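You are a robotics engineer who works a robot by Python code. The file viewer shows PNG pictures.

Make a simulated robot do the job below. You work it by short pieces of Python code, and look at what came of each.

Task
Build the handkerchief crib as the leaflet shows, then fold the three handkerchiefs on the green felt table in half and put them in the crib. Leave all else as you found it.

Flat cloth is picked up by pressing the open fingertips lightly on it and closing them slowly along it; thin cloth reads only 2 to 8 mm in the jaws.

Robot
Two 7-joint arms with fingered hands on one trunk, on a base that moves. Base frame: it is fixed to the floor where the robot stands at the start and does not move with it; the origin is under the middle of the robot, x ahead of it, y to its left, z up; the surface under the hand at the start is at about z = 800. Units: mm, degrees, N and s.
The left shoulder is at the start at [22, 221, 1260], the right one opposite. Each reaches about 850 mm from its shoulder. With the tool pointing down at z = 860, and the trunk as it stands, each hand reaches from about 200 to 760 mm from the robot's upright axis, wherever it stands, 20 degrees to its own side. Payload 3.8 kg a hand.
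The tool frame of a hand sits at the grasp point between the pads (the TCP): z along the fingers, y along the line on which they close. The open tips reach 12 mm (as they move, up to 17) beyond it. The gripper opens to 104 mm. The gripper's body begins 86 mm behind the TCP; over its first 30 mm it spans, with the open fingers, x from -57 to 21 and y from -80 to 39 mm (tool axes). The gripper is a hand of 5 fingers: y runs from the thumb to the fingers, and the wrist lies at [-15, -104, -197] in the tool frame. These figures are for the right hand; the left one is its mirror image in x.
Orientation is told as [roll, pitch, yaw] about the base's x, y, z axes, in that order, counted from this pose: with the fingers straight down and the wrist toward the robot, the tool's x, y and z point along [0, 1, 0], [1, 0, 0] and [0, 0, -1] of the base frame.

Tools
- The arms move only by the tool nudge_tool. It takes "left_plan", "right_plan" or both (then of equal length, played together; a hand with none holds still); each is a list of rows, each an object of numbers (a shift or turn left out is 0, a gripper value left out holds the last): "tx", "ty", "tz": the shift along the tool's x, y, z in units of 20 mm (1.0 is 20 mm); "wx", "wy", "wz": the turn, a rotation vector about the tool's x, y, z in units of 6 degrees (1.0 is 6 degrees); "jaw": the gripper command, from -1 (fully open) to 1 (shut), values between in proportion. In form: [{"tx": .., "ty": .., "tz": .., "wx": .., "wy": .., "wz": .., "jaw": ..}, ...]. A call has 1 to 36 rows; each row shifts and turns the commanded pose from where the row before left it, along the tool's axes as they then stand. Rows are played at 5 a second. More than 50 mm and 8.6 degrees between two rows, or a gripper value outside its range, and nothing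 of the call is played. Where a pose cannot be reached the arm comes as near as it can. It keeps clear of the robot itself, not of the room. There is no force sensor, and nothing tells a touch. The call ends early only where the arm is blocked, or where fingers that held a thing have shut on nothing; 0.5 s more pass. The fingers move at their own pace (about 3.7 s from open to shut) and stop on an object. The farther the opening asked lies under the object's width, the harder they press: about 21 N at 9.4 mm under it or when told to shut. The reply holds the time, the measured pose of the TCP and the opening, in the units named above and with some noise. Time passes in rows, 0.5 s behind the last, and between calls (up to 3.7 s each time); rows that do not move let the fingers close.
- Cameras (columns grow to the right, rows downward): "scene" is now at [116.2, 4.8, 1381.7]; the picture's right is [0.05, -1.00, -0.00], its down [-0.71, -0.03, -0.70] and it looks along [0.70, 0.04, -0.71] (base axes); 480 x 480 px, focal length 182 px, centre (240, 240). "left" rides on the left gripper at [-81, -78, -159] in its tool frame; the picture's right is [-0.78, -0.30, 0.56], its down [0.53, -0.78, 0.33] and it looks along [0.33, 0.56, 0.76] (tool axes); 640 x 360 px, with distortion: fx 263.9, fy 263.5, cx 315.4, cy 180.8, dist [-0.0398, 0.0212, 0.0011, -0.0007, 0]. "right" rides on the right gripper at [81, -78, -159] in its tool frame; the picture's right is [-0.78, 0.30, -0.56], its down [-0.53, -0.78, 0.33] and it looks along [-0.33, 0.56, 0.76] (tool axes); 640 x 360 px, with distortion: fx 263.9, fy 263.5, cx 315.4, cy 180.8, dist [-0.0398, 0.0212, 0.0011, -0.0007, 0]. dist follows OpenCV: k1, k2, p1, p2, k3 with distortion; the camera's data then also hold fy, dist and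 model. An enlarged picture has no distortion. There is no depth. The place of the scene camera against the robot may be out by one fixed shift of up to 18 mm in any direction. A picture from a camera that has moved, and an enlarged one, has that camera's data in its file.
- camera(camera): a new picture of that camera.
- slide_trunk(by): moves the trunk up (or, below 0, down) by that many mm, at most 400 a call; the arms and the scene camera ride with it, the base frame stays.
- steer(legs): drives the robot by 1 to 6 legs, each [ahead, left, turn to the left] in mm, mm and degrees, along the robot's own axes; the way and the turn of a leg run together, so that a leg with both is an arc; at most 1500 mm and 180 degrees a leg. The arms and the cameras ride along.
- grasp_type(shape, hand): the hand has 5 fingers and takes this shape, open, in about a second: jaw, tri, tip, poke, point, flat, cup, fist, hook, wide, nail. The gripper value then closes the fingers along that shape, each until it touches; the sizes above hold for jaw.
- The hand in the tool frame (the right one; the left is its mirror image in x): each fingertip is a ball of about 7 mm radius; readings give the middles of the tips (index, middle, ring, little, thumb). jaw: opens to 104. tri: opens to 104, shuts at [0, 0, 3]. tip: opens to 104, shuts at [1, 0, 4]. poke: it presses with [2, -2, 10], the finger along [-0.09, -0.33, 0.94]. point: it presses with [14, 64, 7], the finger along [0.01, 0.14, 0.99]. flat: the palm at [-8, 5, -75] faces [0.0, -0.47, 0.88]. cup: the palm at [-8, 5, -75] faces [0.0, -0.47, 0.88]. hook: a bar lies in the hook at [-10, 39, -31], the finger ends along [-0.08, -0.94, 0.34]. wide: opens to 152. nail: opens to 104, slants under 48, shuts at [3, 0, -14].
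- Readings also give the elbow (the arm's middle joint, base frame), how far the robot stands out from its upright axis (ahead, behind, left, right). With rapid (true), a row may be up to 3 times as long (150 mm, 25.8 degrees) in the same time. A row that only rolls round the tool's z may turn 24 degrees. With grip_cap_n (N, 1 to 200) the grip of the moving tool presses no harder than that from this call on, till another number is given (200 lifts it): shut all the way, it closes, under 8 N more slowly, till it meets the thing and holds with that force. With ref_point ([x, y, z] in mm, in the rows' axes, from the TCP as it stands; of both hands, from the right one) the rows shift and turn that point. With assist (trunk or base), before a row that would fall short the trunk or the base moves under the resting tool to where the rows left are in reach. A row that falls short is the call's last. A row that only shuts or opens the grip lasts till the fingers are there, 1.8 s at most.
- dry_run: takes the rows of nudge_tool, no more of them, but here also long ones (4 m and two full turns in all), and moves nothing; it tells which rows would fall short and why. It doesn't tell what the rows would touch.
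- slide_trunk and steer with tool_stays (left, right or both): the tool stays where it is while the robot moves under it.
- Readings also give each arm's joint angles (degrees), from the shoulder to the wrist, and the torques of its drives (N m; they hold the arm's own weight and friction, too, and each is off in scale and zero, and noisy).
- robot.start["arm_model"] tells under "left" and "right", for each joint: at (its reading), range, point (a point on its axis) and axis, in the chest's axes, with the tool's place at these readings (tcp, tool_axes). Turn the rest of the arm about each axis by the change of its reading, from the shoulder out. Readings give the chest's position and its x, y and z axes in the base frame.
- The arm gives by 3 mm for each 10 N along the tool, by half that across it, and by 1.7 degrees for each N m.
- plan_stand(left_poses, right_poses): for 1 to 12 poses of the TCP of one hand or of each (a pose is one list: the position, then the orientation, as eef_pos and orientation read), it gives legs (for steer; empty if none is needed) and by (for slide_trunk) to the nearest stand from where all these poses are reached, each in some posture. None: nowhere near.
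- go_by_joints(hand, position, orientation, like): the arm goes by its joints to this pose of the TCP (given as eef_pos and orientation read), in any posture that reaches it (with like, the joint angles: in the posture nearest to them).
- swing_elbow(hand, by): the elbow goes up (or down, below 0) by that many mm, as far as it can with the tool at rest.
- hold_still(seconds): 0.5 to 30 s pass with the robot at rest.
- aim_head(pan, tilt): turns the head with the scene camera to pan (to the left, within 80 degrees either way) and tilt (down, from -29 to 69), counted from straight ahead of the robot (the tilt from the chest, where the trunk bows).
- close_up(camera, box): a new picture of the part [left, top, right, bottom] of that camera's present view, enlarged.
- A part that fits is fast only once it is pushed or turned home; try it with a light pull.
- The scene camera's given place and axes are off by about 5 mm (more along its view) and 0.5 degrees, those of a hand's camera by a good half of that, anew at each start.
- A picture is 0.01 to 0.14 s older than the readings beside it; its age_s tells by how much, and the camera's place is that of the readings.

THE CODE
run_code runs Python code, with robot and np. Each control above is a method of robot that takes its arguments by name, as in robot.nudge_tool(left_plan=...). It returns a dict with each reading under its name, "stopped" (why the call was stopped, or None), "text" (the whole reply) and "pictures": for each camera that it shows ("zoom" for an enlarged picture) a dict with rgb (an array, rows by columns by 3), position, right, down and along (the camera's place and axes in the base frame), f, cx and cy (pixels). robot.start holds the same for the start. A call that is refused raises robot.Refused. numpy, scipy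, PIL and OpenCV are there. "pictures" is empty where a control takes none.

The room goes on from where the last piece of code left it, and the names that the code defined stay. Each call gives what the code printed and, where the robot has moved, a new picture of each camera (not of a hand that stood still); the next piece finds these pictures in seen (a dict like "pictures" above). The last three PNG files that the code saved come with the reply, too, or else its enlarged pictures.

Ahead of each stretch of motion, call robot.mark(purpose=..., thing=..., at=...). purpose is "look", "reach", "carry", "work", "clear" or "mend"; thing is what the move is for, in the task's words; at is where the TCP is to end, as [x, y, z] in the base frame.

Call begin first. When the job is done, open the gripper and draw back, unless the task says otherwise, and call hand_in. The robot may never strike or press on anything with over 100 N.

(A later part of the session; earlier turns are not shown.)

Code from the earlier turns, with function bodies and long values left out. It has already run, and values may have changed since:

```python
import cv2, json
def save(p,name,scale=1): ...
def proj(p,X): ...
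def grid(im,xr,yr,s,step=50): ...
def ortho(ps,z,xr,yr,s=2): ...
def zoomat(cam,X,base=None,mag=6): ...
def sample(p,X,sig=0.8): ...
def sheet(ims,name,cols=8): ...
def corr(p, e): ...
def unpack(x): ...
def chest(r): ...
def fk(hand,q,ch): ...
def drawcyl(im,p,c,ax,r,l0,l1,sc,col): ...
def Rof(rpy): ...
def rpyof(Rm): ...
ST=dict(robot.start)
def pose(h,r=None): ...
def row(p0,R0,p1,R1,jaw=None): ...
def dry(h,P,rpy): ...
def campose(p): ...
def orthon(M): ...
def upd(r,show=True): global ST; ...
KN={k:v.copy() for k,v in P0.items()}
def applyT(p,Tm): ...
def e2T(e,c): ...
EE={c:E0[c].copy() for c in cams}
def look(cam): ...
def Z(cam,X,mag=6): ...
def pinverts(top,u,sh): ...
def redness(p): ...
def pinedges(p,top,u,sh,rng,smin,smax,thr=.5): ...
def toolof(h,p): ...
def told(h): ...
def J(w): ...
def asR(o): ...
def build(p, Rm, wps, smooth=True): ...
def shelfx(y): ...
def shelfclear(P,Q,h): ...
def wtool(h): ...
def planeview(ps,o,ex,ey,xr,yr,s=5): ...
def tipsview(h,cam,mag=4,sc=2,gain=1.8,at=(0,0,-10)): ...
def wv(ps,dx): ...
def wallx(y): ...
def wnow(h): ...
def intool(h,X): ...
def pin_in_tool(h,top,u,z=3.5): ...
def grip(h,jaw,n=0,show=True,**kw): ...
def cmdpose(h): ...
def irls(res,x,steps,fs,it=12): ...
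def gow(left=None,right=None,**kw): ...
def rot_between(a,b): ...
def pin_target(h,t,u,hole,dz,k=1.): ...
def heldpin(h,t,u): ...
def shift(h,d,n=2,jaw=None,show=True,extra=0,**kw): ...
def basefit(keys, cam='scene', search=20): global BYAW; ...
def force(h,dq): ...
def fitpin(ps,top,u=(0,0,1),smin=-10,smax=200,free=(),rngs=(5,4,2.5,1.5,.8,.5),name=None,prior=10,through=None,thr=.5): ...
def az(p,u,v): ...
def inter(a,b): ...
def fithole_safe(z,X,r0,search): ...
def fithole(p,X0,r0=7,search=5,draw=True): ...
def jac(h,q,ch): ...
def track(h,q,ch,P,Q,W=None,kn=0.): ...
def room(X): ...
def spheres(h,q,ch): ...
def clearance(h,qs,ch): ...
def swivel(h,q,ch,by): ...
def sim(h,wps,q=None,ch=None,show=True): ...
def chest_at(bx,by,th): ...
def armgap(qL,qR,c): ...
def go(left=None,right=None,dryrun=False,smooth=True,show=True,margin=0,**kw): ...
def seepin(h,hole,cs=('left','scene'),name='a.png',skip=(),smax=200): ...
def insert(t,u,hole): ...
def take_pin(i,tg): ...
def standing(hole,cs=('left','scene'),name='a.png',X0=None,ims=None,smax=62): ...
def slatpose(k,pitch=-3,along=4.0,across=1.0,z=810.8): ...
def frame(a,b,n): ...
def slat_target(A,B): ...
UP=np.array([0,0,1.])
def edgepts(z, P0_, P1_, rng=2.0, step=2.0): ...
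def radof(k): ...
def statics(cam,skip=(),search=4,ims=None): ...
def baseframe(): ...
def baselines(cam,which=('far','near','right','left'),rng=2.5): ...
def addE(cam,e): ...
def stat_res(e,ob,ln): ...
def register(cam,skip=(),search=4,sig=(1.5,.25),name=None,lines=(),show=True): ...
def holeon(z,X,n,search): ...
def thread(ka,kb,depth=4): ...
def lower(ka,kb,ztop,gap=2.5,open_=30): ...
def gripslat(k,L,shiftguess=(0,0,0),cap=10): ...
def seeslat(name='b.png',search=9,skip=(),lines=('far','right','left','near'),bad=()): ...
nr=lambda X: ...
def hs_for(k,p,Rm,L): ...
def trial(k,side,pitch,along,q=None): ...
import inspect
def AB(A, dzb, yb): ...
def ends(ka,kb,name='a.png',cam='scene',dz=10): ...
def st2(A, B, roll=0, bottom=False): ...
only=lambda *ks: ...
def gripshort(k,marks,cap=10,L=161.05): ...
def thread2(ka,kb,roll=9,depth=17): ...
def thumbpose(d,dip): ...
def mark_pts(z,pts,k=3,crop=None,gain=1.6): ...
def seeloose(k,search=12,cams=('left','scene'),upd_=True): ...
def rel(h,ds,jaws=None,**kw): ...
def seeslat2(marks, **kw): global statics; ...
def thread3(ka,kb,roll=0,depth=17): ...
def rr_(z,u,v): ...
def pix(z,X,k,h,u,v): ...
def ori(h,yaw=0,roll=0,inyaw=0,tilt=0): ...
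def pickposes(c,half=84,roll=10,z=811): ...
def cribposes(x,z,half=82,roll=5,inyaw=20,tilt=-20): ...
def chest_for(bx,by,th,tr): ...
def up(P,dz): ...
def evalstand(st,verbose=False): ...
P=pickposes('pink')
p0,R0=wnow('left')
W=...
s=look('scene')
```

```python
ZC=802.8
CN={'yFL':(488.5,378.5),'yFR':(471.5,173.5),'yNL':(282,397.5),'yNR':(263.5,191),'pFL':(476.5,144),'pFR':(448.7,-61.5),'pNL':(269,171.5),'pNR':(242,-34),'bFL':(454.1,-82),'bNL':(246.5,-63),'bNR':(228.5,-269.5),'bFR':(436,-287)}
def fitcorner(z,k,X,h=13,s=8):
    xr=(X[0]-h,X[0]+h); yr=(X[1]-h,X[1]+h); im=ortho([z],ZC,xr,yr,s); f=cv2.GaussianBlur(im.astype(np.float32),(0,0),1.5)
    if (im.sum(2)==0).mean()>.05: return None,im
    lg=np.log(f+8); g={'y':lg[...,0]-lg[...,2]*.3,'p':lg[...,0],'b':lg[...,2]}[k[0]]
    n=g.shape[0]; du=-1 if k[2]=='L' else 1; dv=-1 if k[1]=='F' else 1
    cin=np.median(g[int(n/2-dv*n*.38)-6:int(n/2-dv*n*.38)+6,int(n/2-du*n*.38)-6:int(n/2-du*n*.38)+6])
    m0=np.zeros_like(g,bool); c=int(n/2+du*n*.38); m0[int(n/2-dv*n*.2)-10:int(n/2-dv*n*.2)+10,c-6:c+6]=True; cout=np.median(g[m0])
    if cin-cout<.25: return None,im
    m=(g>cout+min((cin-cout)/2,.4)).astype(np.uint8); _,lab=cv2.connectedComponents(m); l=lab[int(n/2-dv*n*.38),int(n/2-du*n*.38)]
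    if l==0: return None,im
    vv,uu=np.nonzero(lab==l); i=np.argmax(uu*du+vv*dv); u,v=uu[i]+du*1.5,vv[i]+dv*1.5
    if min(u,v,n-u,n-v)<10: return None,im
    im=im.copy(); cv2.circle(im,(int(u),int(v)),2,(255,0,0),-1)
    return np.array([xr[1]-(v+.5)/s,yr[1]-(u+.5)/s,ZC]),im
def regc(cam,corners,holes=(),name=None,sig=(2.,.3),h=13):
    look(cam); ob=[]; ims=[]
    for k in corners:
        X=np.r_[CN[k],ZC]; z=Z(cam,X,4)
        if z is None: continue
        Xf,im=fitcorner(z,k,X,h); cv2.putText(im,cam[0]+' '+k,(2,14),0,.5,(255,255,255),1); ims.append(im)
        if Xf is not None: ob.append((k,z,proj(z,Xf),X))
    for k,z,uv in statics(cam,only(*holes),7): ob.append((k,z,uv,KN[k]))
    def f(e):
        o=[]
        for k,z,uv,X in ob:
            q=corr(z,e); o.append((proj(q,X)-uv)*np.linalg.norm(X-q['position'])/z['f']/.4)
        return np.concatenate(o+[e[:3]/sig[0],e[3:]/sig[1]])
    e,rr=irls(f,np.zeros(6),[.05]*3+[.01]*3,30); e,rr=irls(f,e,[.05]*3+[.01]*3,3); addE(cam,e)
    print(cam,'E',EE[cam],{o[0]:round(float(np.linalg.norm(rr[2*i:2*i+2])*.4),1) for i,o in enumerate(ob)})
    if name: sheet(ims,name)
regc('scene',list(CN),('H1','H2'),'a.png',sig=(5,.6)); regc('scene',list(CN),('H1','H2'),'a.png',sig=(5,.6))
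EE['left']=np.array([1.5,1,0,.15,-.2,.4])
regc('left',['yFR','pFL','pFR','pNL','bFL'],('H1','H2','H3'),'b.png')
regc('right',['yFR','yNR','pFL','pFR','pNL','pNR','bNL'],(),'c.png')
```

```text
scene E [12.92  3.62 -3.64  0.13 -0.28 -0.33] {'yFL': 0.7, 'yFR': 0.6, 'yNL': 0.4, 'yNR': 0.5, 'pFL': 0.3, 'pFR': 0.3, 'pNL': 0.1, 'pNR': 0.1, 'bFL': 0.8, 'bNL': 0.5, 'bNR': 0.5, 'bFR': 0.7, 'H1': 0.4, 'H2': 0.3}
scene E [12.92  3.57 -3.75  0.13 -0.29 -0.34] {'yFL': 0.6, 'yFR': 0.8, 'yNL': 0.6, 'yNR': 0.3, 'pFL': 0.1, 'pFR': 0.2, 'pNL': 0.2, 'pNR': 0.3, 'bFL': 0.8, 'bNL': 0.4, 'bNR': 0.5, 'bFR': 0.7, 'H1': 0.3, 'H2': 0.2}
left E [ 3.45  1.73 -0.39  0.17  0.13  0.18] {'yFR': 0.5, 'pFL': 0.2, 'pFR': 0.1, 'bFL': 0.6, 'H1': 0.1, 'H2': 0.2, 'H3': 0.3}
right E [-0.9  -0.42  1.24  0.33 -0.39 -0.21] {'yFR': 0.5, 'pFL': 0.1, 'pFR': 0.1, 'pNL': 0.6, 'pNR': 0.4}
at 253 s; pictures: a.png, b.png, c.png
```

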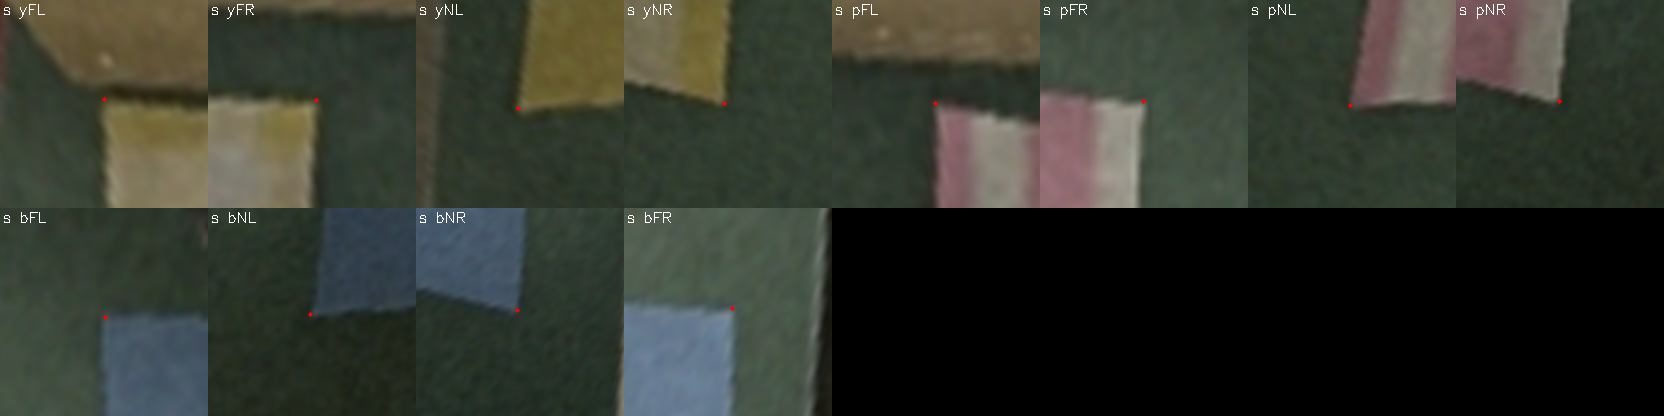

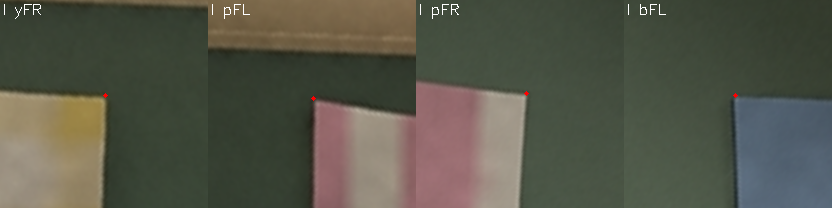

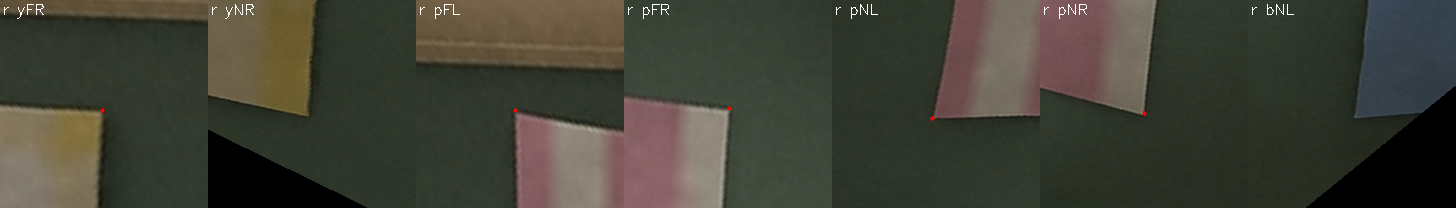

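```python
src=inspect.getsource(spheres).replace("('cam',[-81*sx,-78,-159],24)","('cam',[-86*sx,-87,-171],21)"); exec(src)
def tipsof(h,w=34):
    s=1 if h=='left' else -1; d=(w-29)/2
    return np.array([[-4.7*s,24.5+d,1.5],[12*s,25.4+d,1.8],[28*s,25+d,-1.5],[0,-21-d,2.3]])
def pinchpose(h,xy,yaw,roll=10,pitch=-2,press=0,w=34):
    Rm=ori(h,yaw,roll,0,pitch); T=tipsof(h,w)@Rm.T; z=ZC+.5+6.6-T[:,2].min()-press
    mid=(T[1]*.6+T[0]*.4+T[3])/2; ex=np.array([np.cos(np.radians(yaw)),np.sin(np.radians(yaw)),0])
    p=np.r_[xy,z]-ex*(mid@ex); return p,Rm
PK={'left':pinchpose('left',[371,135.5],-7.4),'right':pinchpose('right',[348.3,-32.5],-7.4)}
for h in PK: print(h,PK[h][0],rpyof(PK[h][1]),(PK[h][0]+tipsof(h)@PK[h][1].T).round(1).tolist())
W={h:[(PK[h][0]+UP*50+[0,4*(1 if h=='left' else -1),0],PK[h][1],6,J(34)),(PK[h][0]+UP*12,PK[h][1],2)] for h in PK}
gow(**W,dryrun=True)
```

```text
left [368.91 135.77 812.98] [-10.   -2.   -7.4] [[395.1, 127.4, 813.3], [398.2, 143.6, 810.1], [399.9, 159.8, 810.6], [345.7, 138.4, 809.9]]
right [346.21 -32.23 812.98] [10.  -2.  -7.4] [[373.6, -30.9, 813.3], [372.5, -47.2, 810.1], [370.0, -63.4, 810.6], [323.1, -28.8, 809.9]]
left rows 9 {'table': (50, 'hand', 8), 'leftwall': (58, 'elbow', 0)}
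right rows 9 {'table': (47, 'hand', 8)}
arm gap (14, 'cam', 'cam')
every row is in reach
left fingertips at the last pose, as now bent (base frame): [[388.0, 124.0, 823.0], [390.0, 140.0, 821.0], [393.0, 158.0, 822.0], [397.0, 174.0, 831.0], [341.0, 136.0, 822.0]]
right fingertips at the last pose, as now bent (base frame): [[366.0, -27.0, 821.0], [364.0, -44.0, 818.0], [363.0, -60.0, 820.0], [362.0, -78.0, 829.0], [326.0, -28.0, 820.0]]
at 253 s; pictures: scene
```

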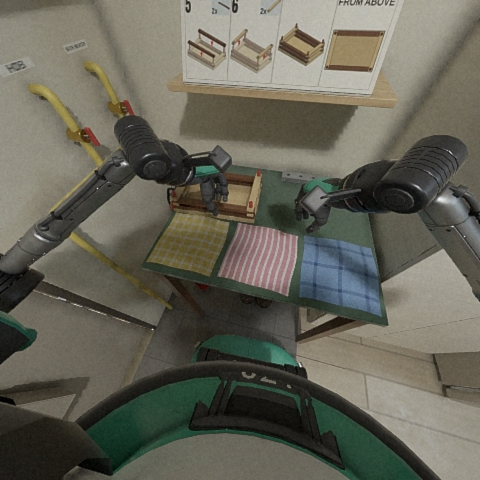

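```python
robot.mark(purpose='reach',thing='pink handkerchief',at=list(PK['left'][0]))
r=gow(**W)
regc('left',['pFL','pFR','bFL','pNR','bNL','bFR'],('H1','H2','H3','H4'))
regc('right',['yFR','yNR','pFL','pFR','pNL','yFL','yNL'],())
for h in PK: pw,Rw=wtool(h); print(h,pw-PK[h][0],rpyof(Rw),'yield',told(h)[0]-cmdpose(h)[0],ST[h+'_fingertips'])
```

```text
left rows 9 {'table': (50, 'hand', 8), 'leftwall': (58, 'elbow', 0)}
right rows 9 {'table': (47, 'hand', 8)}
arm gap (14, 'cam', 'cam')
t 255.7 stopped None
left [366.3, 133.5, 825.1] [-10.1, -2.1, -7.6] w 30.8 q [17.7, 43.2, -43.3, 123.7, 16.9, -65.3, 52.9] elb [54.1, 450.1, 987.0]
right [345.8, -31.6, 822.6] [9.5, -1.8, -7.3] w 32.0 q [14.3, 35.3, -46.3, 126.1, 0.7, -78.4, 66.6] elb [39.0, -327.9, 959.0]
left E [ 3.45  1.73 -0.39  0.17  0.13  0.18] {}
right E [-1.89 -0.11  0.34  0.32 -0.25 -0.15] {'pFL': 0.0}
left [ 0.1   0.22 11.79] [-9.91 -1.97 -7.46] yield [ 0.32  0.04 -0.18] [[-6.0, 23.0, 4.2], [11.1, 23.6, 3.6], [28.4, 24.5, -1.0], [42.7, 26.9, -12.0], [-0.5, -25.3, 2.7]]
right [-1.83  1.27  9.97] [ 9.9  -1.99 -7.43] yield [-0.45 -0.2  -0.79] [[5.9, 24.2, 3.7], [-11.3, 23.3, 4.6], [-27.2, 25.2, -0.6], [-43.4, 25.9, -11.8], [-0.3, -24.7, 2.7]]
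at 256 s; pictures: scene, right, left, 3089_zoom.png, 3090_zoom.png, 3091_zoom.png
```

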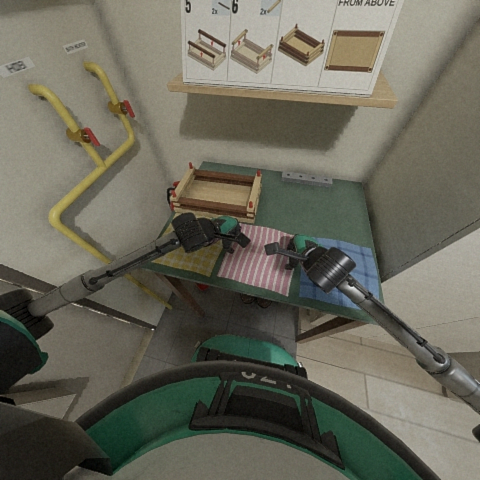

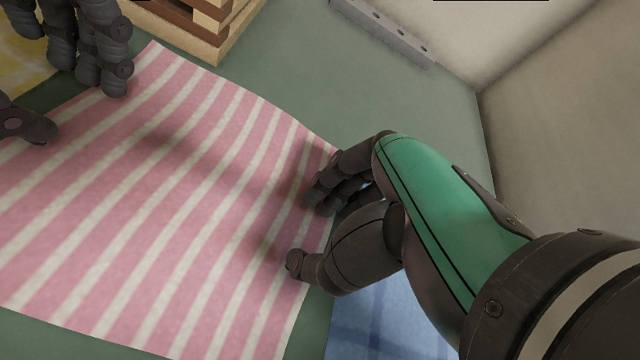

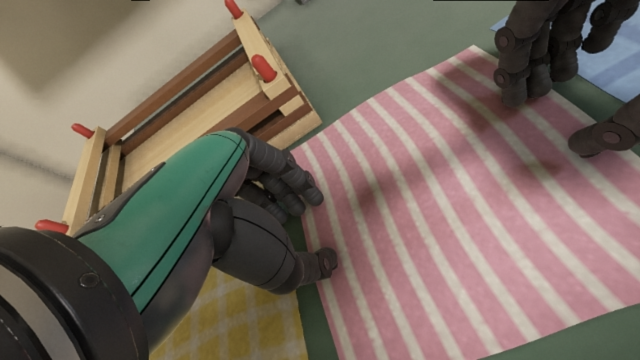

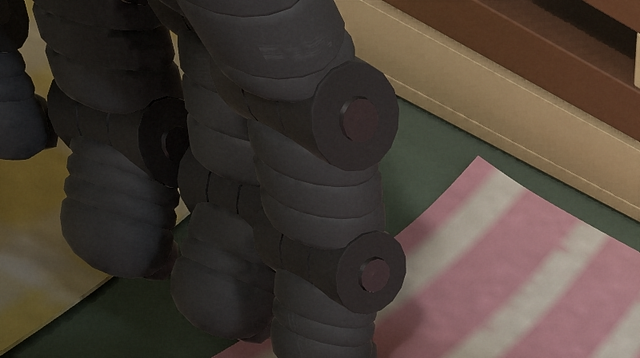

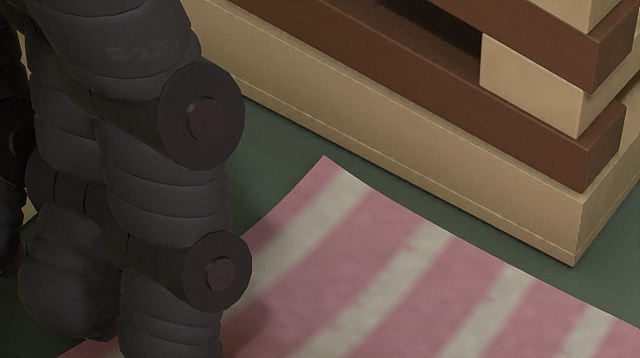

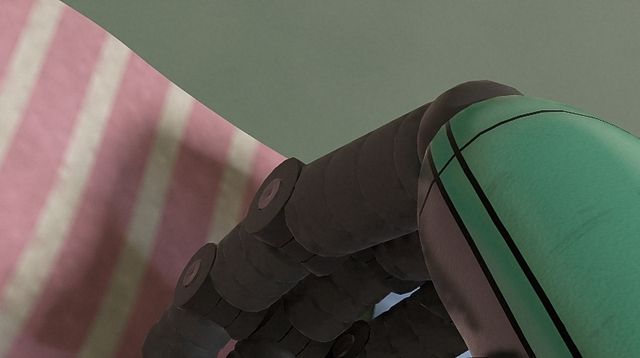

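```python
def rel2(L,R_,jaws=None,show=False,**kw):
    pl={}
    for h,ds in(('left',L),('right',R_)):
        if ds is None: continue
        Rm=told(h)[1]; rows=[]
        for i,d in enumerate(ds):
            t=Rm.T@np.array(d,float)/20; rw=dict(tx=float(t[0]),ty=float(t[1]),tz=float(t[2]))
            if jaws is not None and jaws[i] is not None: rw['jaw']=float(jaws[i])
            rows.append(rw)
        pl[h+'_plan']=rows
    r=upd(robot.nudge_tool(**pl,**kw),show)
    if r['stopped']: print('STOPPED',r['stopped'])
    return r
def stat2():
    for h in('left','right'):
        pw,Rw=wnow(h); print(h,pw.round(1),rpyof(Rw).round(1),'yield',(told(h)[0]-cmdpose(h)[0]).round(1),'w',ST[h+'_gripper_width'],ST[h+'_fingertips'])
def tipviews(name='a.png',mag=4):
    ims=[]
    for cam,h in(('right','left'),('left','right'),('left','left'),('right','right')):
        look(cam); X=wtool(h)[0]-UP*3; z=Z(cam,X,mag if cam!=h else 3)
        ims.append(np.clip(z['rgb']*1.5,0,255).astype(np.uint8) if z is not None else np.zeros((360,640,3),np.uint8))
    ims=[cv2.resize(i,(640,360)) for i in ims]
    save(np.vstack([np.hstack(ims[:2]),np.hstack(ims[2:])]),name,1)
r=rel2([(0,-.5,-8),(0,0,-4.6)],[(1.5,-1,-7),(0,0,-3.8)])
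stat2(); tipviews()
```

```text
left [368.2 135.6 813.5] [-9.9 -2.  -7.4] yield [-0.4  0.3  1.3] w 30.8 [[-6.0, 23.0, 4.2], [11.1, 23.6, 3.6], [28.4, 24.5, -1.0], [42.7, 26.9, -12.0], [-1.2, -24.9, 3.1]]
right [346.3 -32.  815.3] [10.  -2.2 -7.4] yield [ 0.1 -0.3  2.2] w 32.4 [[5.9, 24.2, 3.7], [-11.3, 23.3, 4.6], [-27.2, 25.2, -0.6], [-43.4, 25.9, -11.8], [-0.3, -24.7, 2.7]]
at 257 s; pictures: scene, right, left, a.png
```

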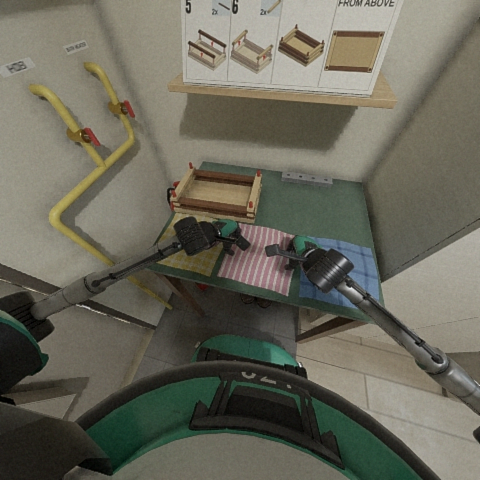

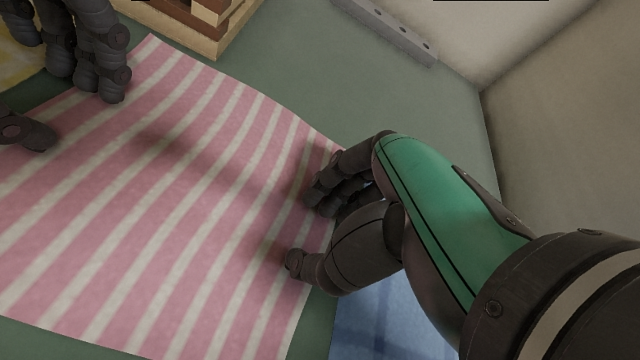

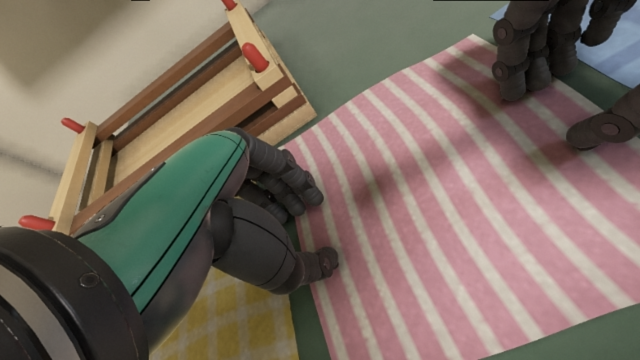

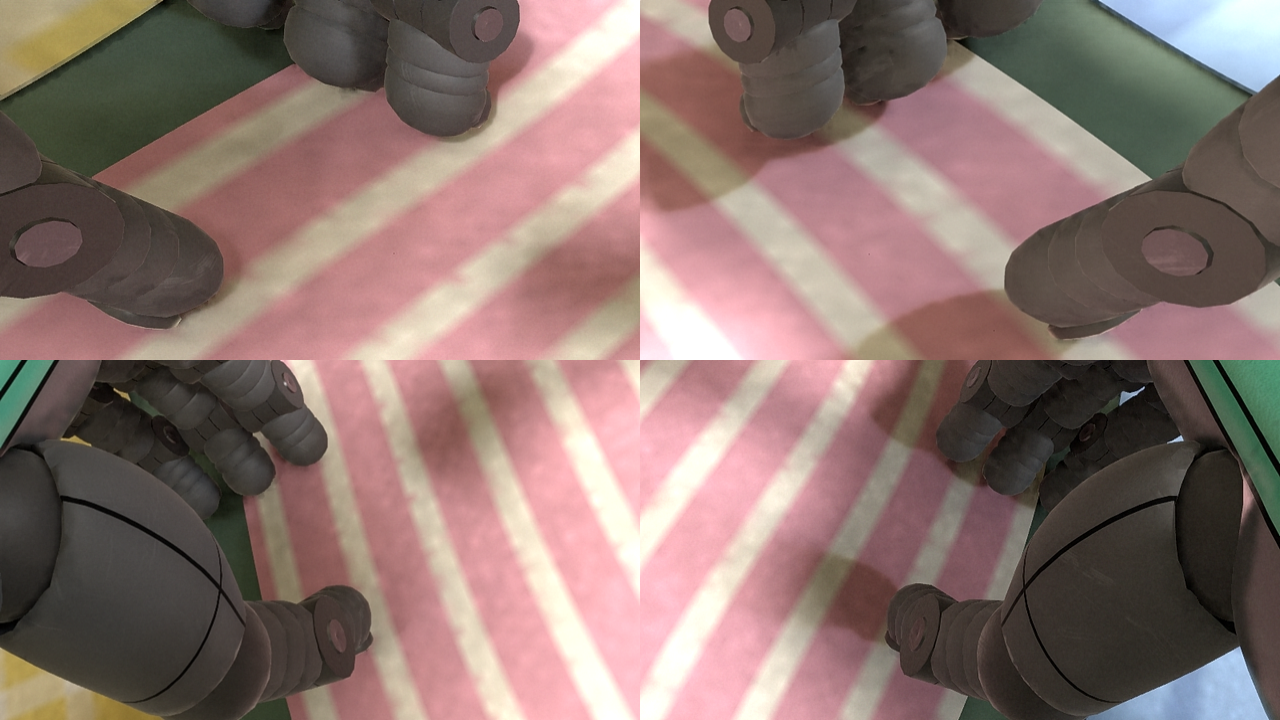

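```python
robot.mark(purpose='work',thing='pink handkerchief, pinched on its middle line',at=list(PK['left'][0]))
js=[J(w) for w in(27,22.5,18,13.5,9)]+[1,1,1]
r=rel2([(0,0,0)]*8,[(0,0,1.2)]+[(0,0,0)]*7,js,grip_cap_n=20)
stat2(); tipviews()
```

```text
left [368.7 135.9 812.8] [-9.9 -2.  -7.5] yield [-0.1  0.6  0.2] w 0.0 [[-8.1, 5.6, 4.1], [11.5, 6.5, 3.0], [28.1, 1.9, -0.2], [43.4, 3.8, -12.5], [1.2, 2.2, -1.8]]
right [346.5 -32.1 814.7] [ 9.8 -2.1 -7.4] yield [ 0.5 -0.5  0.4] w 2.0 [[6.8, 8.1, 3.1], [-11.2, 5.7, 2.5], [-27.4, 3.8, -0.1], [-42.7, 5.1, -12.4], [-1.2, 3.3, -0.5]]
at 261 s; pictures: scene, right, left, a.png
```

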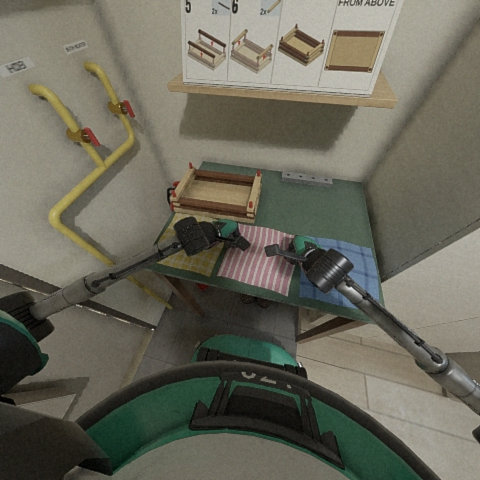

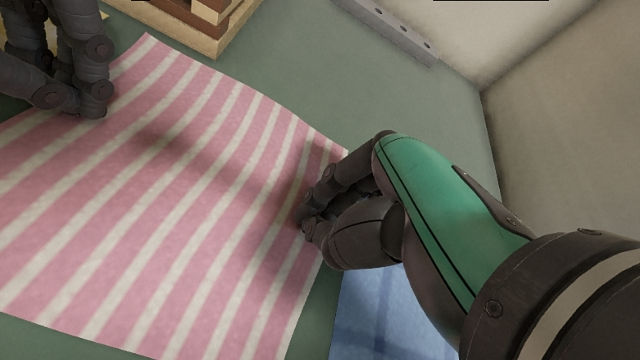

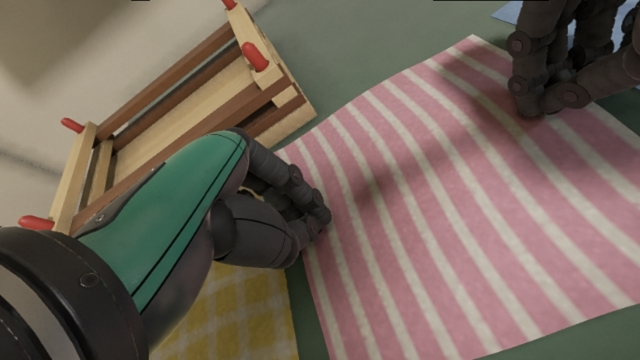

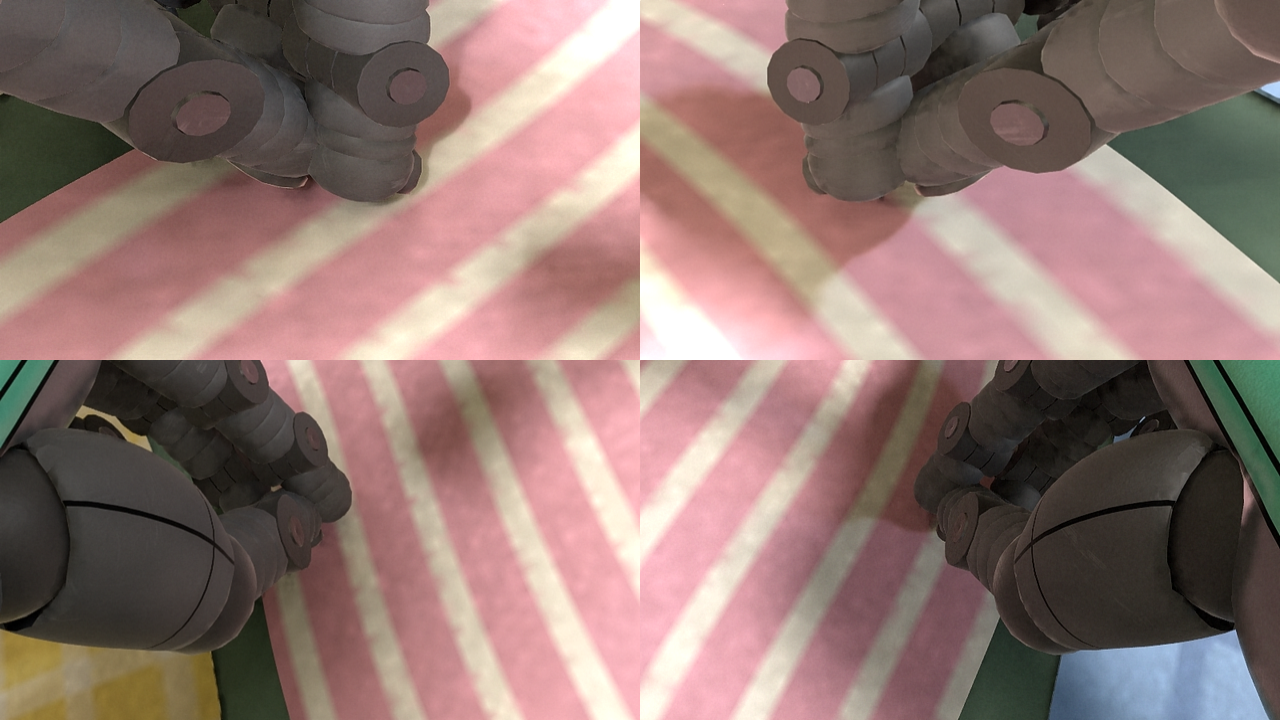

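```python
robot.mark(purpose='mend',thing='pink handkerchief',at=list(PK['left'][0]))
r=rel2([(0,0,7)]+[(0,0,0)],[(0,0,7)]+[(0,0,0)],[J(96),J(96)])
if ST['left_gripper_width']<90: r=rel2([(0,0,0)],[(0,0,0)],[J(96)])
stat2()
ims=[]
for cam,h in(('right','left'),('left','right')):
    pw,Rw=wtool(h); row_=[]
    for i in(0,4):
        z=Z(cam,pw+Rw@np.array(ST[h+'_fingertips'][i])+UP*5,6); row_.append(np.clip(z['rgb']*1.8,0,255).astype(np.uint8) if z is not None else np.zeros((360,640,3),np.uint8))
    ims.append(np.hstack(row_))
save(np.vstack(ims),'a.png',1)
```

```text
left [369.1 135.6 819.6] [-9.9 -2.  -7.4] yield [-0.   0.1 -0.2] w 95.9 [[-6.2, 54.8, 3.8], [11.6, 54.1, 4.8], [28.0, 53.4, 1.5], [42.8, 49.9, -14.6], [0.3, -56.1, 4.1]]
right [345.9 -31.9 821.1] [ 9.9 -2.  -7.4] yield [-0.6 -0.3 -0.2] w 95.5 [[6.3, 53.6, 4.2], [-10.8, 54.1, 3.7], [-28.5, 55.2, -0.2], [-43.9, 52.3, -17.1], [-0.9, -55.3, 3.0]]
Traceback (most recent call last):
  File "code161", line 10, in <module>
    ims.append(np.hstack(row_))
               ~~~~~~~~~^^^^^^
ValueError: all the input array dimensions except for the concatenation axis must match exactly, but along dimension 0, the array at index 0 has size 358 and the array at index 1 has size 360
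at 262 s; pictures: scene, right, left, 3174_zoom.png
```

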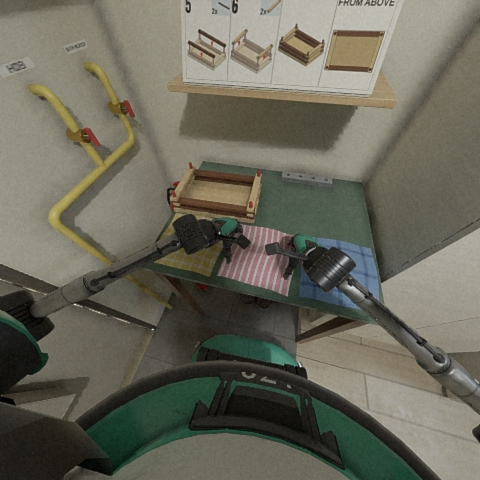

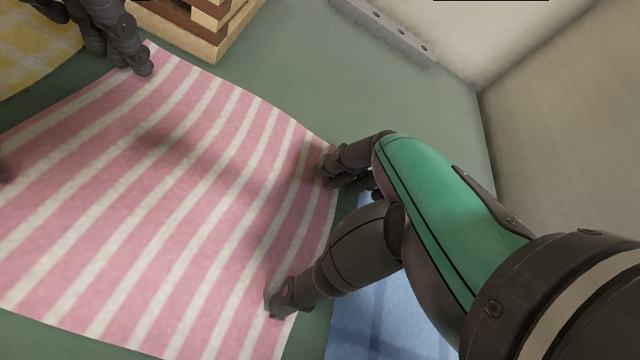

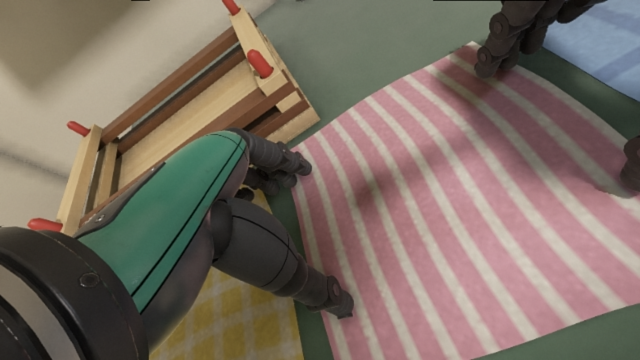

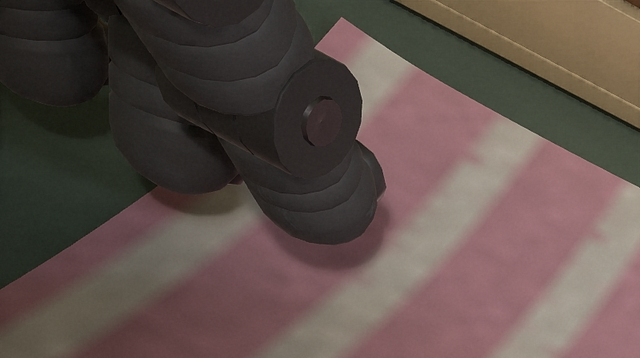

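```python
W={}
for h,zc in(('left',813.3),('right',815.0)):
    pw,Rw=wnow(h); Rn=ori(h,-7.4,10,0,-.7); W[h]=[(np.r_[pw[:2],zc-1.6],Rn,2)]
robot.mark(purpose='work',thing='pink handkerchief, pinched on its middle line',at=list(PK['left'][0]))
r=gow(**W,smooth=False,show=False)
stat2(); 
def tipviews2(name='a.png'):
    ims=[]
    for h in('left','right'):
        pw,Rw=wtool(h); row_=[]
        for i in(1,4):
            z=Z(h,pw+Rw@np.array(ST[h+'_fingertips'][i]),6); row_.append(cv2.resize(np.clip(z['rgb']*1.6,0,255).astype(np.uint8),(640,360)))
        ims.append(np.hstack(row_))
    save(np.vstack(ims),name,1)
tipviews2()
```

```text
left [368.5 135.1 812.8] [-10.3  -1.   -7.4] yield [-0.4 -0.2  0.8] w 95.9 [[-6.2, 54.8, 3.8], [11.6, 54.9, 4.7], [27.4, 55.3, -0.1], [42.7, 50.9, -16.3], [0.3, -56.1, 4.1]]
right [345.8 -31.7 815.4] [10.  -1.2 -7.4] yield [-0.4  0.1  1.8] w 94.8 [[6.4, 55.0, 4.2], [-11.2, 55.1, 3.8], [-28.5, 55.2, -0.2], [-42.6, 53.7, -17.5], [0.2, -56.1, 3.2]]
at 263 s; pictures: scene, right, left, a.png
```

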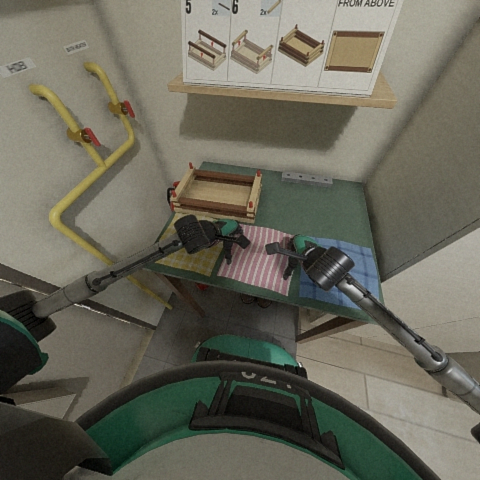

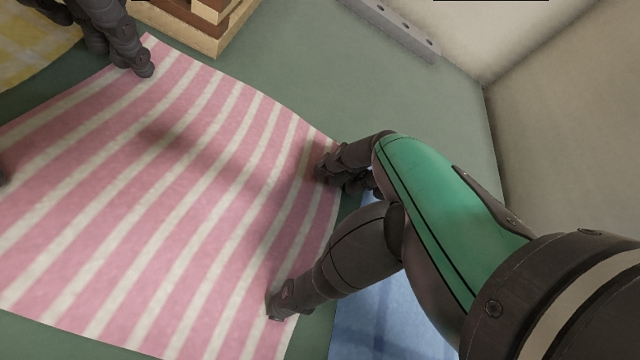

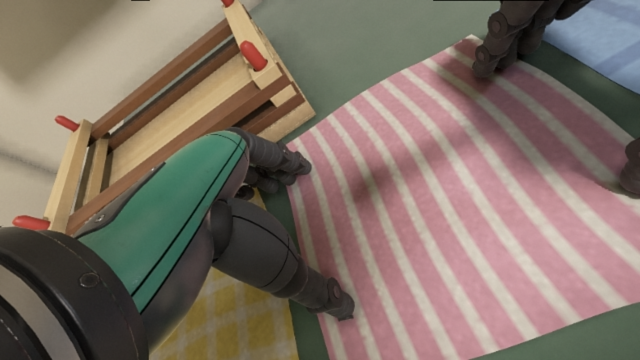

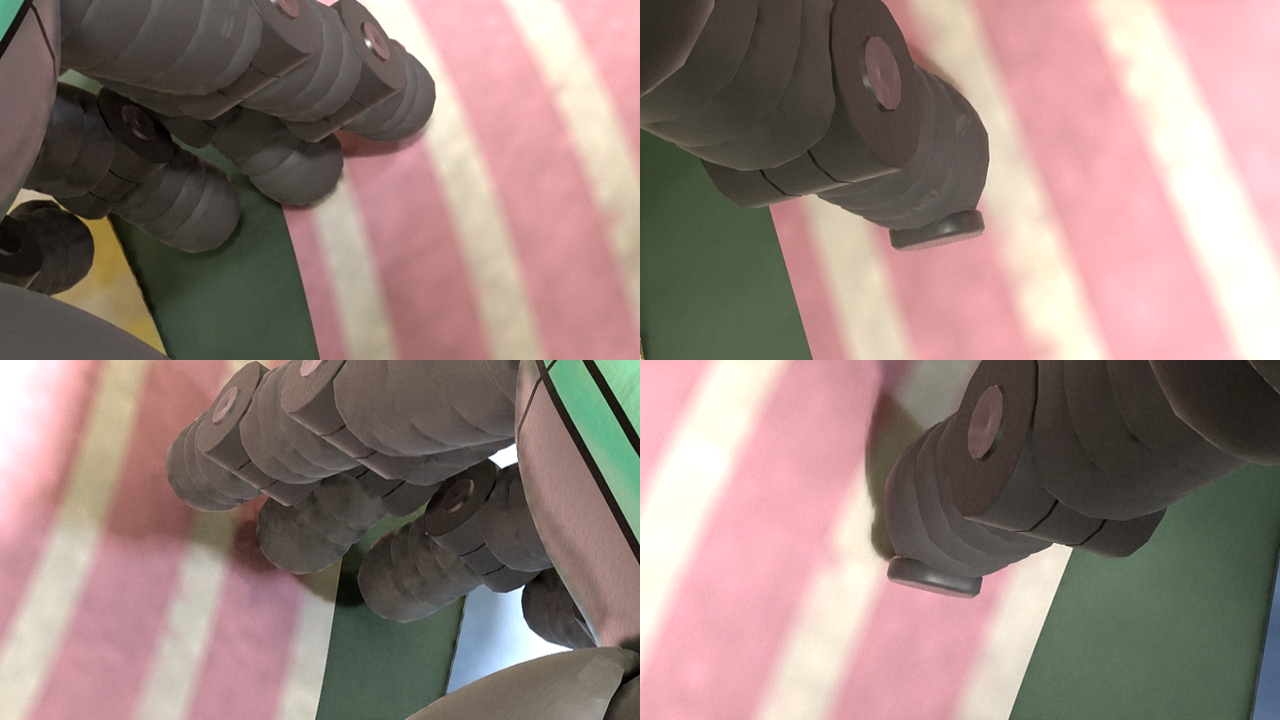

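```python
js=[None]+[J(w) for w in(90,84,78,72,66,60)]
r=rel2([(0,0,-1.0)]+[(0,0,1e-3)]*6,[(0,0,0)]+[(0,0,1e-3)]*6,js)
stat2(); tipviews()
```

```text
left [369.9 134.7 813.2] [-10.2  -1.2  -7.5] yield [-7.   0.1  2.5] w 34.3 [[-5.5, 22.7, 3.2], [11.0, 24.8, 4.0], [27.5, 23.0, -0.8], [42.9, 23.7, -12.4], [-1.2, -17.9, 1.0]]
right [347.9 -32.4 815.9] [10.  -1.3 -7.4] yield [ 3.5 -0.8  2.7] w 49.1 [[6.1, 29.9, 3.8], [-11.7, 35.7, 3.1], [-26.7, 27.8, -0.2], [-42.5, 29.8, -12.6], [-0.1, -27.8, 2.3]]
at 268 s; pictures: scene, right, left, a.png
```

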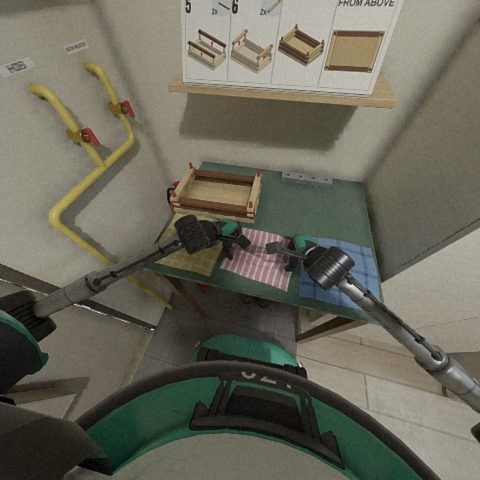

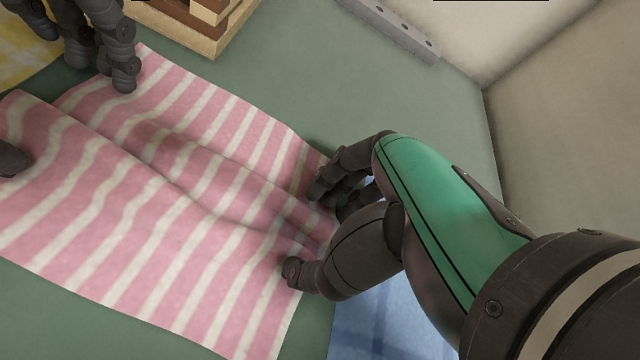

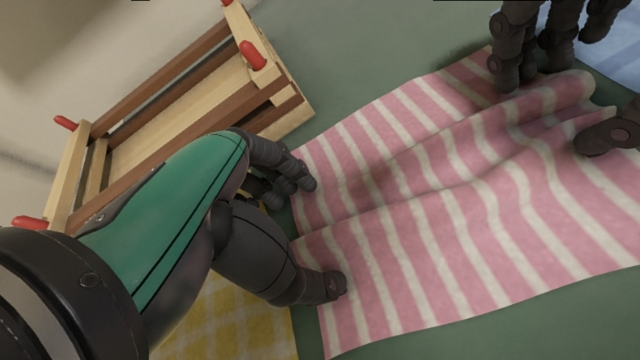

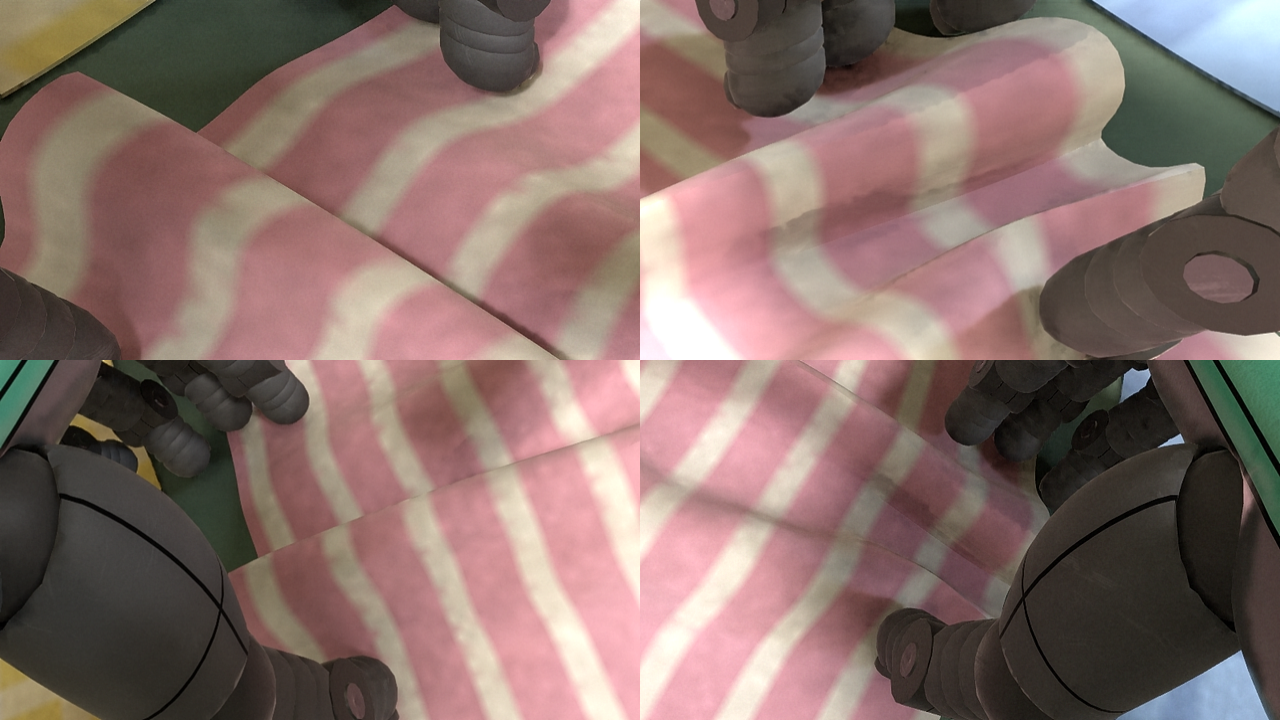

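```python
rc=robot.camera(camera='scene'); print([k for k in rc if k!='pictures'][:8]); 
if 'left_gripper_width' in rc:
    for h in('left','right'): print(h,rc[h+'_gripper_width'],rc[h+'_fingertips'],rc[h+'_eef_pos'])
def topview(xr=(220,500),yr=(-90,200),name='a.png',cams=('left','right','scene'),z=ZC,s=2):
    ims=[]
    for c in cams:
        v=look(c)
        if c=='scene': v=Z('scene',[(xr[0]+xr[1])/2,(yr[0]+yr[1])/2,z],3)
        ims.append(np.clip(grid(ortho([v],z,xr,yr,s),xr,yr,s,50)*1.3,0,255).astype(np.uint8))
    save(np.hstack(ims),name,1)
topview()
```

```text
['stopped', 'text', 'taken']
at 268 s; pictures: a.png
```

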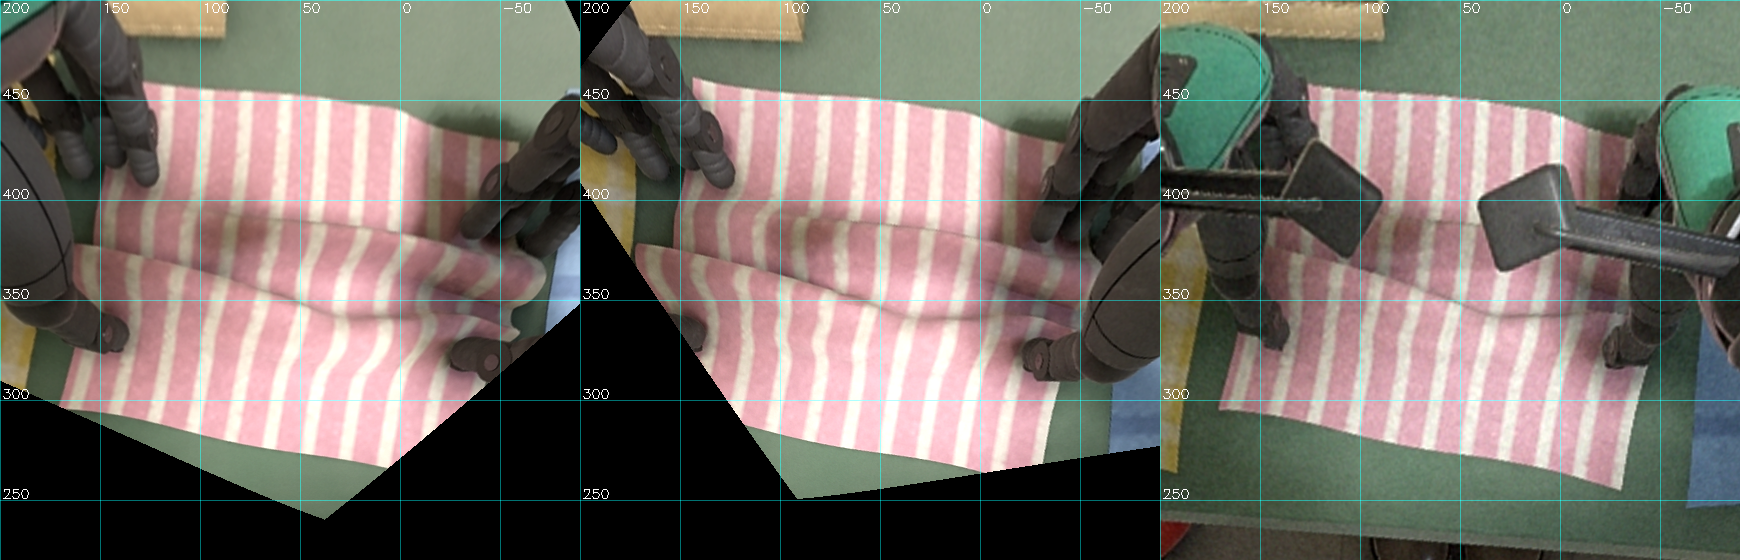

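```python
exP=np.array([np.cos(np.radians(-7.4)),np.sin(np.radians(-7.4)),0])
n=8; js=[J(w) for w in(53,46,39,32,25,18,11)]+[1]
L=[exP*6.5/6+UP*(.8 if i==0 else 0) for i in range(6)]+[(0,0,1e-3)]*2; R_=[exP*-4/6+UP*(.9 if i==0 else 0) for i in range(6)]+[(0,0,1e-3)]*2
r=rel2(L+[(0,0,0)]*3,R_+[(0,0,0)]*3,js+[None]*3,grip_cap_n=10)
stat2(); tipviews(); topview(name='b.png')
```

```text
left [375.5 134.2 813.1] [-10.2  -1.2  -7.5] yield [ 0.  -0.7  1.6] w 60.1 [[-6.1, 37.3, 3.0], [11.4, 37.0, 3.9], [26.2, 38.5, -0.6], [43.4, 40.1, -12.1], [-0.3, -38.3, 2.9]]
right [342.5 -31.1 816.4] [10.  -0.9 -7.4] yield [ 0.7 -0.3  1.8] w 0.0 [[6.2, 4.5, 4.0], [-11.5, 4.0, 3.6], [-27.5, 0.0, 0.1], [-43.0, 2.1, -12.2], [-0.3, -9.0, 4.8]]
at 280 s; pictures: scene, right, left, a.png, b.png
```

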